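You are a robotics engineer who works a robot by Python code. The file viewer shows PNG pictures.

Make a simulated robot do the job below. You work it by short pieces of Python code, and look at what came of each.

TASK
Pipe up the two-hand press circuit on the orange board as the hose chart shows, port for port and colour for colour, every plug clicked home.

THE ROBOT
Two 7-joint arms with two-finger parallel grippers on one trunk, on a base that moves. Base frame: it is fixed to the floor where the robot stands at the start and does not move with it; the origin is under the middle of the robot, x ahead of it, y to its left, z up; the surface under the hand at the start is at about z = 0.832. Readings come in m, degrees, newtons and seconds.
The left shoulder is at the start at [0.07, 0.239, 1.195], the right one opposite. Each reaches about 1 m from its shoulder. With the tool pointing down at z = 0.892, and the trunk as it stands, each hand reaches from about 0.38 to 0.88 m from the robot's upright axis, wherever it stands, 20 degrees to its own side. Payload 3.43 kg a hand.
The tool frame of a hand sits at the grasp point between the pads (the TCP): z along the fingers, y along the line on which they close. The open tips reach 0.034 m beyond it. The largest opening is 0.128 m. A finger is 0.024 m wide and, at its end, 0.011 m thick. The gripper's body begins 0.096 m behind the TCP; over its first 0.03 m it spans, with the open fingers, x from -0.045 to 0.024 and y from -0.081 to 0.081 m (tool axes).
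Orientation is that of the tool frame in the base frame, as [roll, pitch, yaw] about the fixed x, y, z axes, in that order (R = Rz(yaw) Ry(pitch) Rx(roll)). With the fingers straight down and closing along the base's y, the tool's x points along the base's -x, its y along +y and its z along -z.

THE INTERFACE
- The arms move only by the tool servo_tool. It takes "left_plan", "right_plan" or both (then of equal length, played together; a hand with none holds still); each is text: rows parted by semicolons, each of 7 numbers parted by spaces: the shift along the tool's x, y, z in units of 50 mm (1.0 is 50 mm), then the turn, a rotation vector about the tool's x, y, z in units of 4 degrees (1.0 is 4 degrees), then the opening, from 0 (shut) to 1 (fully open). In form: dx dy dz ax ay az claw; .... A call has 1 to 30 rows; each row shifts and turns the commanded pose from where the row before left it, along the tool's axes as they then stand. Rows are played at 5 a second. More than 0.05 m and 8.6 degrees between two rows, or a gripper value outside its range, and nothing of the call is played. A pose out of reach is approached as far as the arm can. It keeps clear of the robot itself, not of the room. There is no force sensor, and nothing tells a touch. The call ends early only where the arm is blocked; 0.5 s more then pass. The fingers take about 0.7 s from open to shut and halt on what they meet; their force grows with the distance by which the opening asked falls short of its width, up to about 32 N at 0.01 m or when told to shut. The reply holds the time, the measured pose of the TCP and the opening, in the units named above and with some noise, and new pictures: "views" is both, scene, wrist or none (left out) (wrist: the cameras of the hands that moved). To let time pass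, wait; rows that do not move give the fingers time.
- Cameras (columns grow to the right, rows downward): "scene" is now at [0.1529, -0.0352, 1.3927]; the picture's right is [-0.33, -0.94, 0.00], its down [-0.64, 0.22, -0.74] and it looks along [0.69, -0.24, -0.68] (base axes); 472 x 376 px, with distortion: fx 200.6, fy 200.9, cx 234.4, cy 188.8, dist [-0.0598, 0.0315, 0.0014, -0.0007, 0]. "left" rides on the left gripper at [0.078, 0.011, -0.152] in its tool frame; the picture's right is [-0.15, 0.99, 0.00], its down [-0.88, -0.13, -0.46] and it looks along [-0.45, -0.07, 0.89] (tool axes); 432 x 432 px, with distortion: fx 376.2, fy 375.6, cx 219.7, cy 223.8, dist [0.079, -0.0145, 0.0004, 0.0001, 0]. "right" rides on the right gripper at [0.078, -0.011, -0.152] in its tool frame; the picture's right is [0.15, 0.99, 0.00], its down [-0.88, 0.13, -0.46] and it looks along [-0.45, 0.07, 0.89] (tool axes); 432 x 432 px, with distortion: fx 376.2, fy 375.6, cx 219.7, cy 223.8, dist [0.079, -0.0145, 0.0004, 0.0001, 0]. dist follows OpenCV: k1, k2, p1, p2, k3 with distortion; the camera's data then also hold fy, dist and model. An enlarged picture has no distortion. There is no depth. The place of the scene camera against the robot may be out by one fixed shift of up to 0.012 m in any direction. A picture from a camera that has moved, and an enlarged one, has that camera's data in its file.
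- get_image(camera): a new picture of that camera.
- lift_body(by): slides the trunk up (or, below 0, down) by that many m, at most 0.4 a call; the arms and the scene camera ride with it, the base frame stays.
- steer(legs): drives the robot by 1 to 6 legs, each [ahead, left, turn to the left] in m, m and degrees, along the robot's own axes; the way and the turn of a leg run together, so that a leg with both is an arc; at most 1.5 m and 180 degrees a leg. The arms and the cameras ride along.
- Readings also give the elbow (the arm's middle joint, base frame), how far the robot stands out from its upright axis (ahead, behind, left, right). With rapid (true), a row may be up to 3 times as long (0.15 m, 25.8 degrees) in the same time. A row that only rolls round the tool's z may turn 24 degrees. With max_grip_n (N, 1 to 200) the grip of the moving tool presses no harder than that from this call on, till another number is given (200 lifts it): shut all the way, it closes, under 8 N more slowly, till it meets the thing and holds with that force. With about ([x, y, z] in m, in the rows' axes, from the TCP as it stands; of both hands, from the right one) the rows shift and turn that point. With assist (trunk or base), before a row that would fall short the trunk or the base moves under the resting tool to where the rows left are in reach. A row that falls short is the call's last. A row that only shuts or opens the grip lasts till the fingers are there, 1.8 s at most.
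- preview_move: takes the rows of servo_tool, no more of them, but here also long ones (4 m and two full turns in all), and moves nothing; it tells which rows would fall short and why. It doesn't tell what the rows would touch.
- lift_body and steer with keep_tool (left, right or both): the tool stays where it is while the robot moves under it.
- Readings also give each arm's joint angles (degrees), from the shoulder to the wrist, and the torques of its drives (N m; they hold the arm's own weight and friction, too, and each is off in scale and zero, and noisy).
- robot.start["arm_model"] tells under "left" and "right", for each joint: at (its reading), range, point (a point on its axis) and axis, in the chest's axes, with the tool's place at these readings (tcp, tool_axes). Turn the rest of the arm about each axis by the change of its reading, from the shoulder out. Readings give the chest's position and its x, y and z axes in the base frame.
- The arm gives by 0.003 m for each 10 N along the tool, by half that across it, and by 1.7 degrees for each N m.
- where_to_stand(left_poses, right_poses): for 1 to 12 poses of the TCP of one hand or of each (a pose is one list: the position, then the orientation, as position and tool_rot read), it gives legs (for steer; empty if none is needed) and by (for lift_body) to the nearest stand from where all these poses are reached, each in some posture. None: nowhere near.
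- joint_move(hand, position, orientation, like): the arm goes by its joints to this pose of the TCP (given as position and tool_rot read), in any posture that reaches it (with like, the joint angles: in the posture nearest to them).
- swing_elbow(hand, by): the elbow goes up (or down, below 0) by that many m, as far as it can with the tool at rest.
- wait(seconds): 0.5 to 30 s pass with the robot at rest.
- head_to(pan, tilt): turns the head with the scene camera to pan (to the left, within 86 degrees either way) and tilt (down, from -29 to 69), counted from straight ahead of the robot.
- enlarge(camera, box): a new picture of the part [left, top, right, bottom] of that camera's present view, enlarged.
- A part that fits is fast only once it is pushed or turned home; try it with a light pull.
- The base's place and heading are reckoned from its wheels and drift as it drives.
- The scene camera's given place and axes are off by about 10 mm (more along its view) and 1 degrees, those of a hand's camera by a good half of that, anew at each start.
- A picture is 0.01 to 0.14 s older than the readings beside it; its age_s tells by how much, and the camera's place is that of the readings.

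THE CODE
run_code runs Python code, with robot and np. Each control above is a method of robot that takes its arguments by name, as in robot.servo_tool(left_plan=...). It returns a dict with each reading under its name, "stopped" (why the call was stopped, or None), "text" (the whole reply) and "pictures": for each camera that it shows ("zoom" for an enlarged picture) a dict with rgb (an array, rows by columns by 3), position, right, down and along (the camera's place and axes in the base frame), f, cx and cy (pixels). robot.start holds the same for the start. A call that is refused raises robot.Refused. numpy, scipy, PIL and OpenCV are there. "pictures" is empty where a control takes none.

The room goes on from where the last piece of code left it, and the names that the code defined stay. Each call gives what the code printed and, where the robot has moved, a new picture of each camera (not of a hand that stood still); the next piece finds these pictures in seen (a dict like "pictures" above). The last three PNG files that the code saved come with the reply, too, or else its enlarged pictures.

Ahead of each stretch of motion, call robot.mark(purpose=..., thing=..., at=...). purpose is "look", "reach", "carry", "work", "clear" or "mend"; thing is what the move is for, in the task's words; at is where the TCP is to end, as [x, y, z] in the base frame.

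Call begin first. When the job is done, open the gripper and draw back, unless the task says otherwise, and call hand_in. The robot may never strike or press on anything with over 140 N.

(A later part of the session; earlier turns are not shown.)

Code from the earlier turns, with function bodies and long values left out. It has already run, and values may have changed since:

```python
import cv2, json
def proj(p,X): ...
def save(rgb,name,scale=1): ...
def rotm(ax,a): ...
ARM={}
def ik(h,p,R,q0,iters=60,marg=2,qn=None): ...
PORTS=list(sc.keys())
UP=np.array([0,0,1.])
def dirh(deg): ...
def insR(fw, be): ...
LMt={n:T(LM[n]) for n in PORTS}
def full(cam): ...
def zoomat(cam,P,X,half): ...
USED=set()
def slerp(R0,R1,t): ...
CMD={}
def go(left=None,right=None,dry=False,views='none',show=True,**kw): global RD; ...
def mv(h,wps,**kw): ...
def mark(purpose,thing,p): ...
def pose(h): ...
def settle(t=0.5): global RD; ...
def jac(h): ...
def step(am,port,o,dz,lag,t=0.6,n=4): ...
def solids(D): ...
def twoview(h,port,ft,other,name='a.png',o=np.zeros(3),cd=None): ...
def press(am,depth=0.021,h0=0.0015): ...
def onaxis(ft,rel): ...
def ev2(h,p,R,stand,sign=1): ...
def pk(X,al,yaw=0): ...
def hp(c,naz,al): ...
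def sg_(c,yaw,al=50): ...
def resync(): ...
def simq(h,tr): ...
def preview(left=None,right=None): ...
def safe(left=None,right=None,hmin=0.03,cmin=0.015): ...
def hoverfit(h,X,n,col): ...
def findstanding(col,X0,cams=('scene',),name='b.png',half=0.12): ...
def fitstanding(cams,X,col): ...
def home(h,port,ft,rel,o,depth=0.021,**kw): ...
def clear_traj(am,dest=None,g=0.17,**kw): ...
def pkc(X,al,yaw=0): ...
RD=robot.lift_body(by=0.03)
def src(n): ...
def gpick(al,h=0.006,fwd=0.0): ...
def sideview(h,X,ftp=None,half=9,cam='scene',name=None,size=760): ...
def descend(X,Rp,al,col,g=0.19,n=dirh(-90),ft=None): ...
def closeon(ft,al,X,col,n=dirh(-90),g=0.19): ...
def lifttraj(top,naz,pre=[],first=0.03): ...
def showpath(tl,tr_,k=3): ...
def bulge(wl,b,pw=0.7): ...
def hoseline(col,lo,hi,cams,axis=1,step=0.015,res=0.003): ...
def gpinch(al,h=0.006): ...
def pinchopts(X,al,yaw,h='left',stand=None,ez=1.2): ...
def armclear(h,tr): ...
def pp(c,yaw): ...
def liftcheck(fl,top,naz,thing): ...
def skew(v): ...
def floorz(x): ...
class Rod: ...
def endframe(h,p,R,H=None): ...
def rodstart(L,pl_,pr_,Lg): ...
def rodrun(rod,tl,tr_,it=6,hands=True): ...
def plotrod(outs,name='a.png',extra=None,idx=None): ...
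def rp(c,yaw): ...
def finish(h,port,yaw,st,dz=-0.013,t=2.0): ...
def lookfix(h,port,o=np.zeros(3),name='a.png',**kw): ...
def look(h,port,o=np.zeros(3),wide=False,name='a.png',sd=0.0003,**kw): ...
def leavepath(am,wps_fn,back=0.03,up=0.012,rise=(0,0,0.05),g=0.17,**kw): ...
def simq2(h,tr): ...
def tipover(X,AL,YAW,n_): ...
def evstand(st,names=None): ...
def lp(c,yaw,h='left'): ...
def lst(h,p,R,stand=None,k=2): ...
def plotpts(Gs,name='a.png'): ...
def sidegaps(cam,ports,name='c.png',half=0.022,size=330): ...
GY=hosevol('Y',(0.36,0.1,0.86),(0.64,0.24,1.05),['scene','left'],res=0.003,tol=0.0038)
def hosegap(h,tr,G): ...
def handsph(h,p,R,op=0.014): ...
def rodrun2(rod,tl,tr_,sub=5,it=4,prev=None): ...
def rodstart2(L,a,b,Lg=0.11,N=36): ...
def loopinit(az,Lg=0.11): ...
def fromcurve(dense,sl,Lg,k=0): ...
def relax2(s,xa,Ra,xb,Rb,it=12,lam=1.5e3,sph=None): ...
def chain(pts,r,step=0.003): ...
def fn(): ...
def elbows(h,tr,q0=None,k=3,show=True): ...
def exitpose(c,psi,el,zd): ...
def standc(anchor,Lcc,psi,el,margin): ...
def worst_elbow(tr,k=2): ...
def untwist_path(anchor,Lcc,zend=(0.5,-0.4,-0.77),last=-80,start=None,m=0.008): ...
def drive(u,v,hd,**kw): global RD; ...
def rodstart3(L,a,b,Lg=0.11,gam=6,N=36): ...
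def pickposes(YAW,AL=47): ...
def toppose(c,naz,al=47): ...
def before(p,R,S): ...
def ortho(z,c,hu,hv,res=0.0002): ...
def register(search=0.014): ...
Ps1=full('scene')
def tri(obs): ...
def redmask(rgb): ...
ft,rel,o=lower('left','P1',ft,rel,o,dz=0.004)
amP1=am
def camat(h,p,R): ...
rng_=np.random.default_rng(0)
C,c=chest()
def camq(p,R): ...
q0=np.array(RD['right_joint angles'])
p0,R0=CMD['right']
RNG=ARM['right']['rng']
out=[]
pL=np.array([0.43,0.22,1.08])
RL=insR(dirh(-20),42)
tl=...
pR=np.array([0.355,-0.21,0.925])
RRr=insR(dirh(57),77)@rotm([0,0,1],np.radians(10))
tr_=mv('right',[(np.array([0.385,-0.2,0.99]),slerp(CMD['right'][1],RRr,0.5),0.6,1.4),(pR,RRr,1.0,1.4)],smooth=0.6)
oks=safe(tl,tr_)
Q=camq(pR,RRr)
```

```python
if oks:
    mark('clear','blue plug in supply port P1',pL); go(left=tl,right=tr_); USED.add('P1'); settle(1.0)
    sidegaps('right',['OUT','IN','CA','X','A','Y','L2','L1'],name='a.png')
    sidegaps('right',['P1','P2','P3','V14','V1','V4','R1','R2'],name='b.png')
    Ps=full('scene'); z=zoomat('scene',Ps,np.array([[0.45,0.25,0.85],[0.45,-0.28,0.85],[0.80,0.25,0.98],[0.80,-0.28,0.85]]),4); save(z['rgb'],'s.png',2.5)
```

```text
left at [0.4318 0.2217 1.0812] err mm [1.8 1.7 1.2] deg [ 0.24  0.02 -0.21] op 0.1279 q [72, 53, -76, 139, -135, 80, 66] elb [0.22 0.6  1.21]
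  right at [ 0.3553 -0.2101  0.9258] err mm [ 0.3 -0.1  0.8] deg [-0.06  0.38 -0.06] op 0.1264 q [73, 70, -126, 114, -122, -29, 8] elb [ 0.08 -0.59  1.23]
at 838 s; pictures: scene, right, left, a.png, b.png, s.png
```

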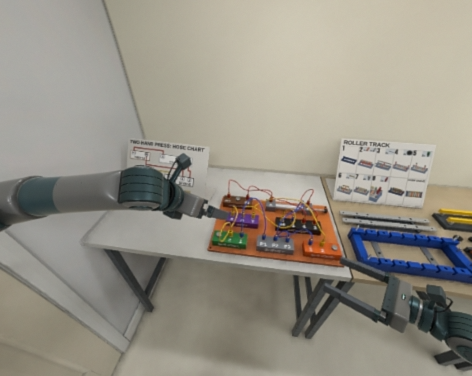

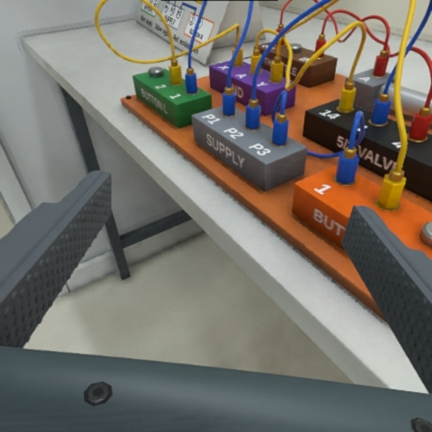

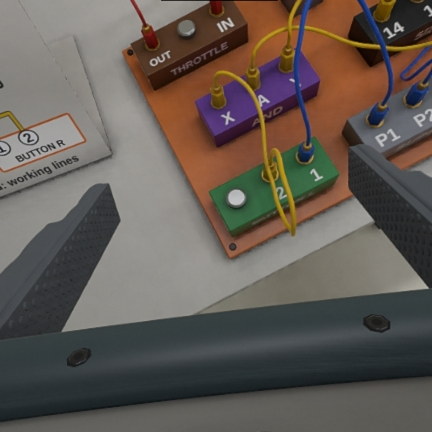

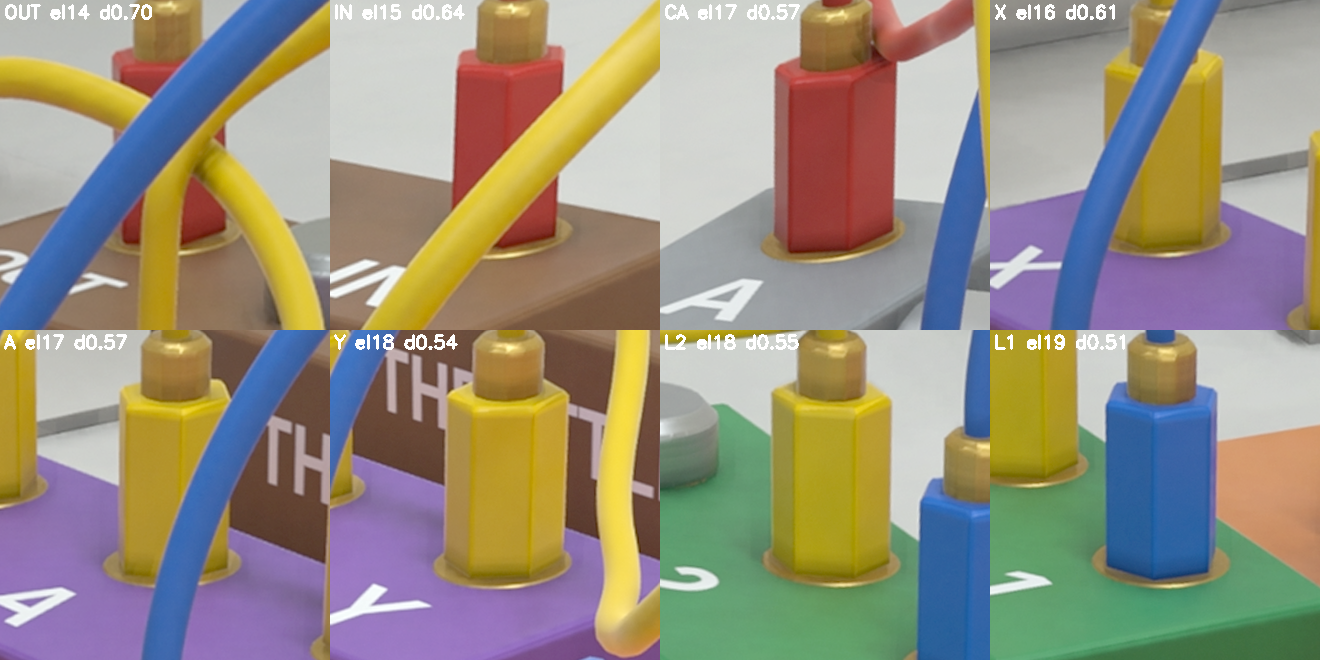

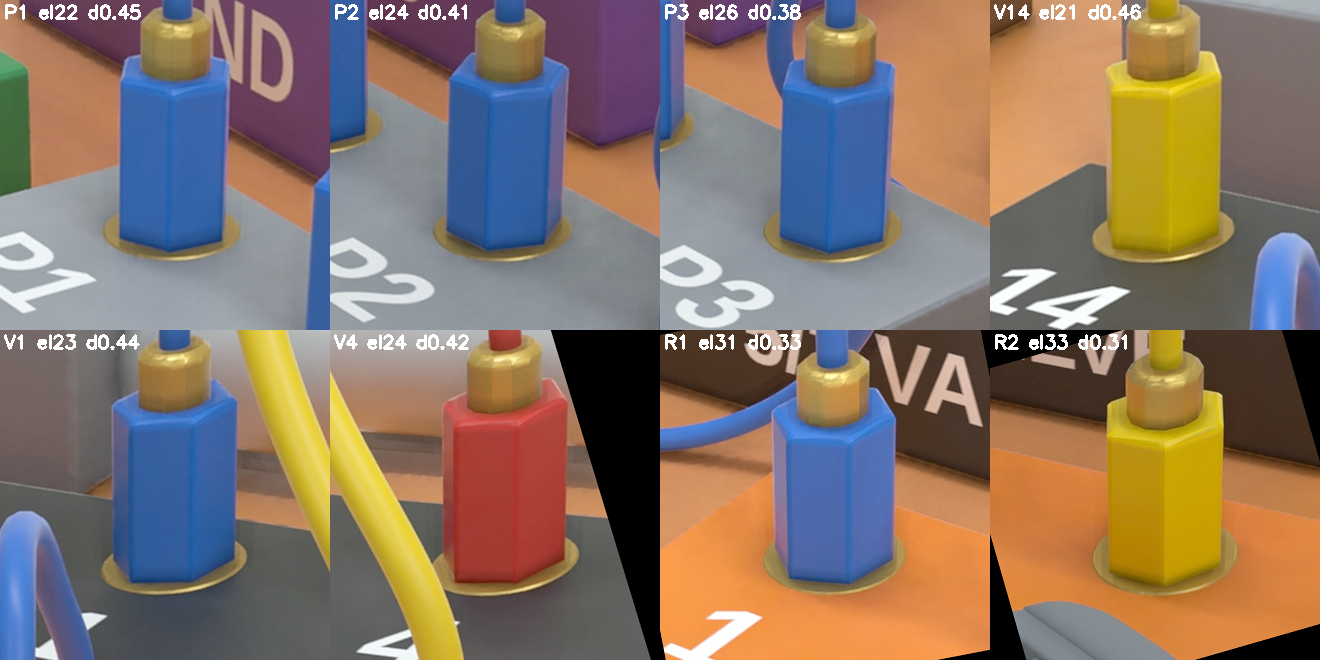

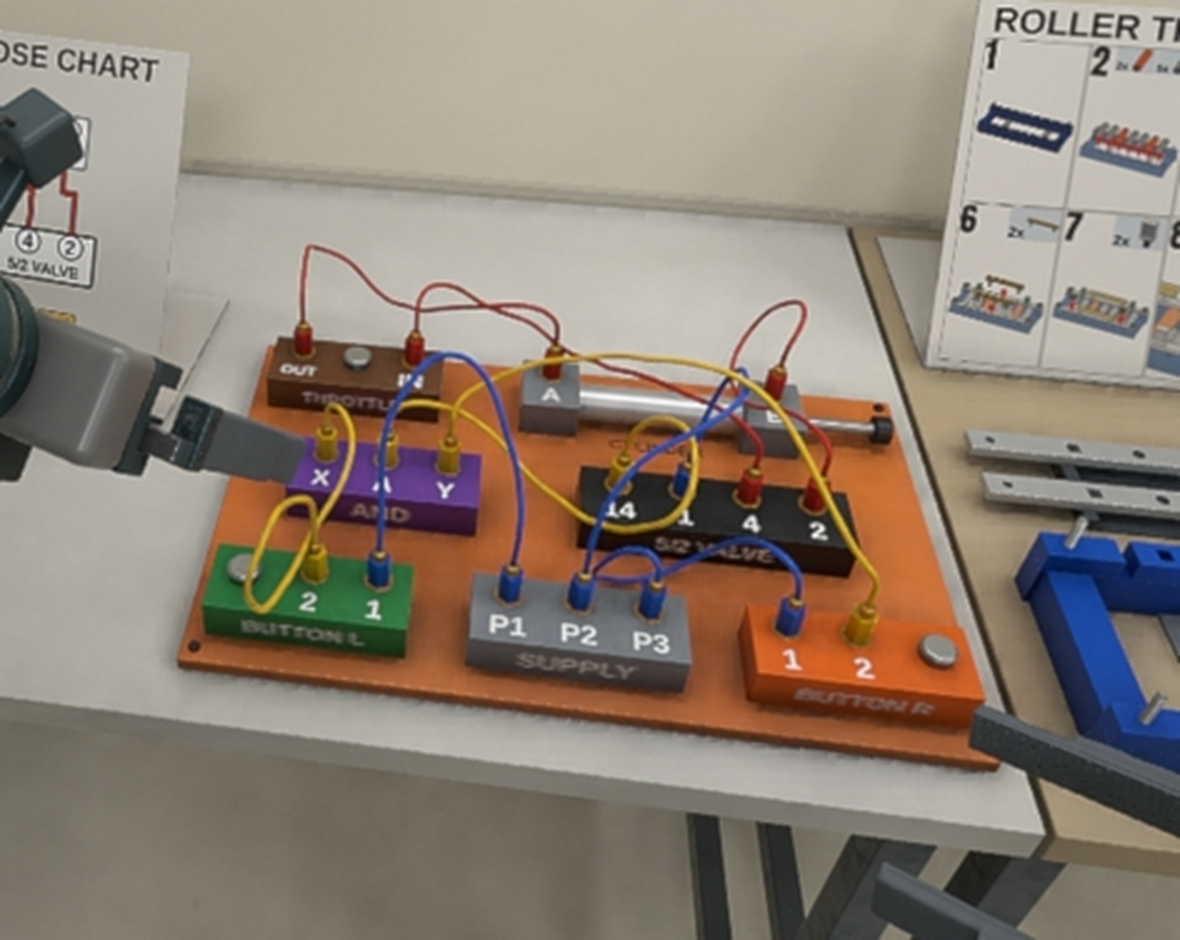

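```python
sidegaps('right',['OUT','IN'],name='a.png',half=0.019,size=640)
sidegaps('left',['OUT','IN'],name='b.png',half=0.02,size=480)
sidegaps('scene',['OUT','IN','CB','V2'],name='c.png')
```

```text
at 838 s; pictures: b.png, c.png
```

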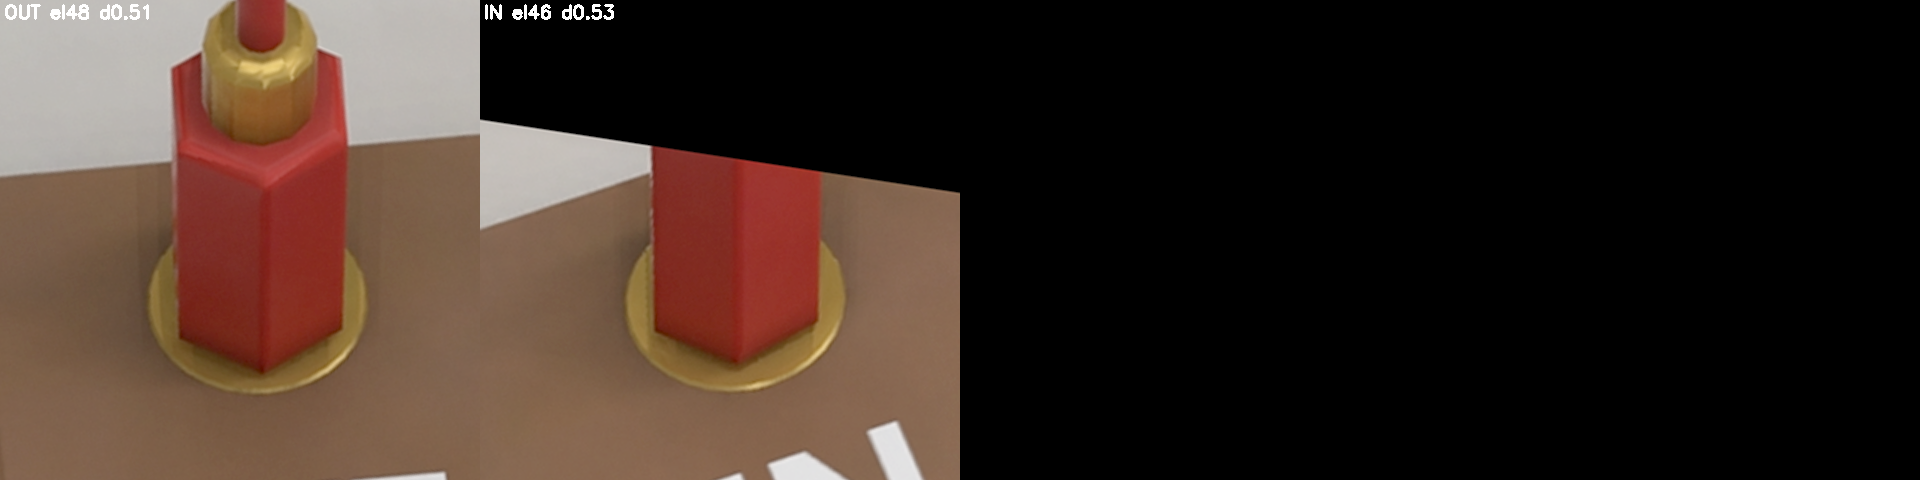

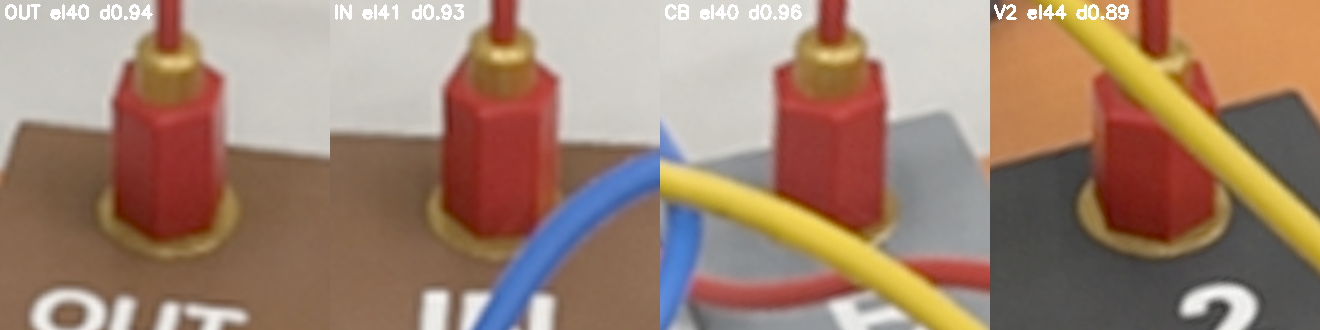

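```python
P=full('right'); ims=[]
for k in ('OUT','IN'):
    X_=LMt[k]+UP*0.008; dep=(X_-P['position'])@P['along']; z=zoomat('right',P,X_,14); u=proj(z,X_); up=proj(z,X_+UP*0.005)-u; a=np.arctan2(up[0],-up[1]); s=350/(z['f']*0.019/dep)
    M=cv2.getRotationMatrix2D((float(u[0]),float(u[1])),np.degrees(a),s); M[:,2]+=[350-u[0],350-u[1]]
    im=cv2.warpAffine(z['rgb'],M,(700,700),flags=cv2.INTER_CUBIC); ims.append((255*(im/255.)**0.65).astype(np.uint8))
save(np.hstack(ims),'d.png')
z=zoomat('scene',Ps1,np.array([0.72,0.42,0.96]),60) if False else None
print(RD['left_opening'],RD['right_opening'])
```

```text
0.1279 0.1264
at 838 s; pictures: d.png
```

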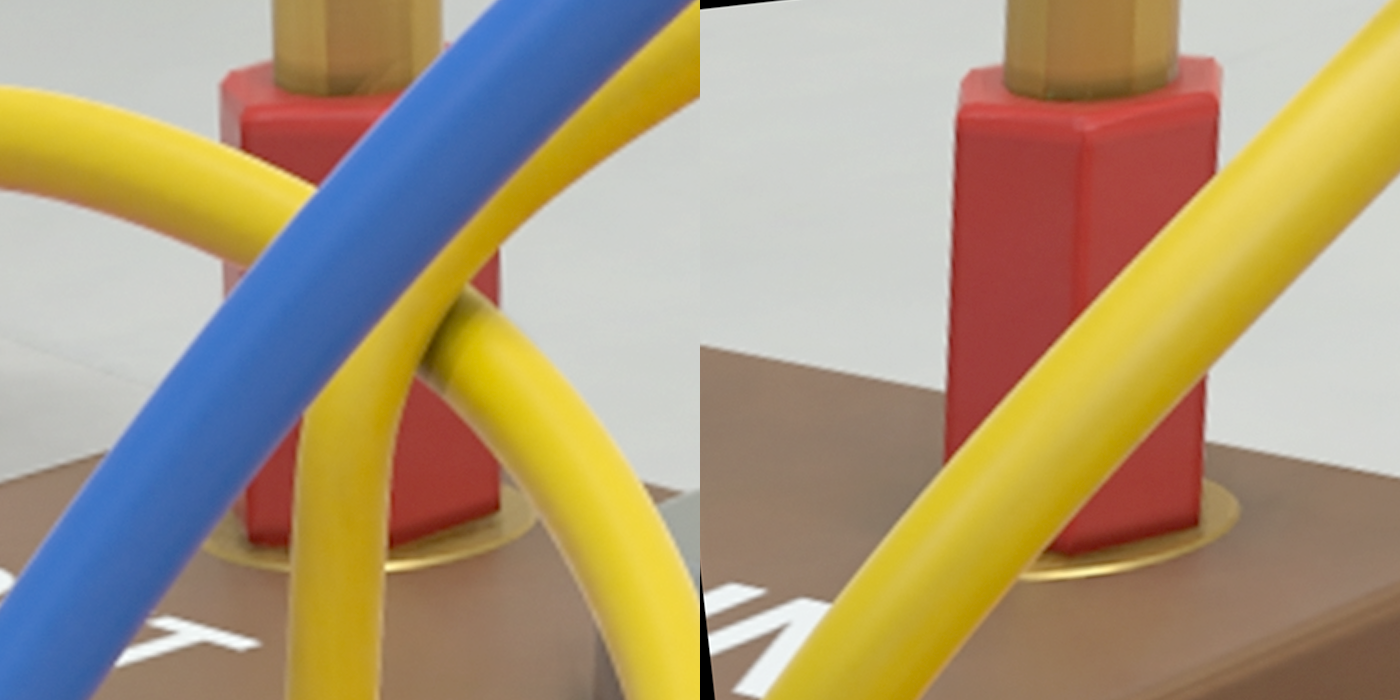

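Request:
hand_in()

```text
Handed in.
```

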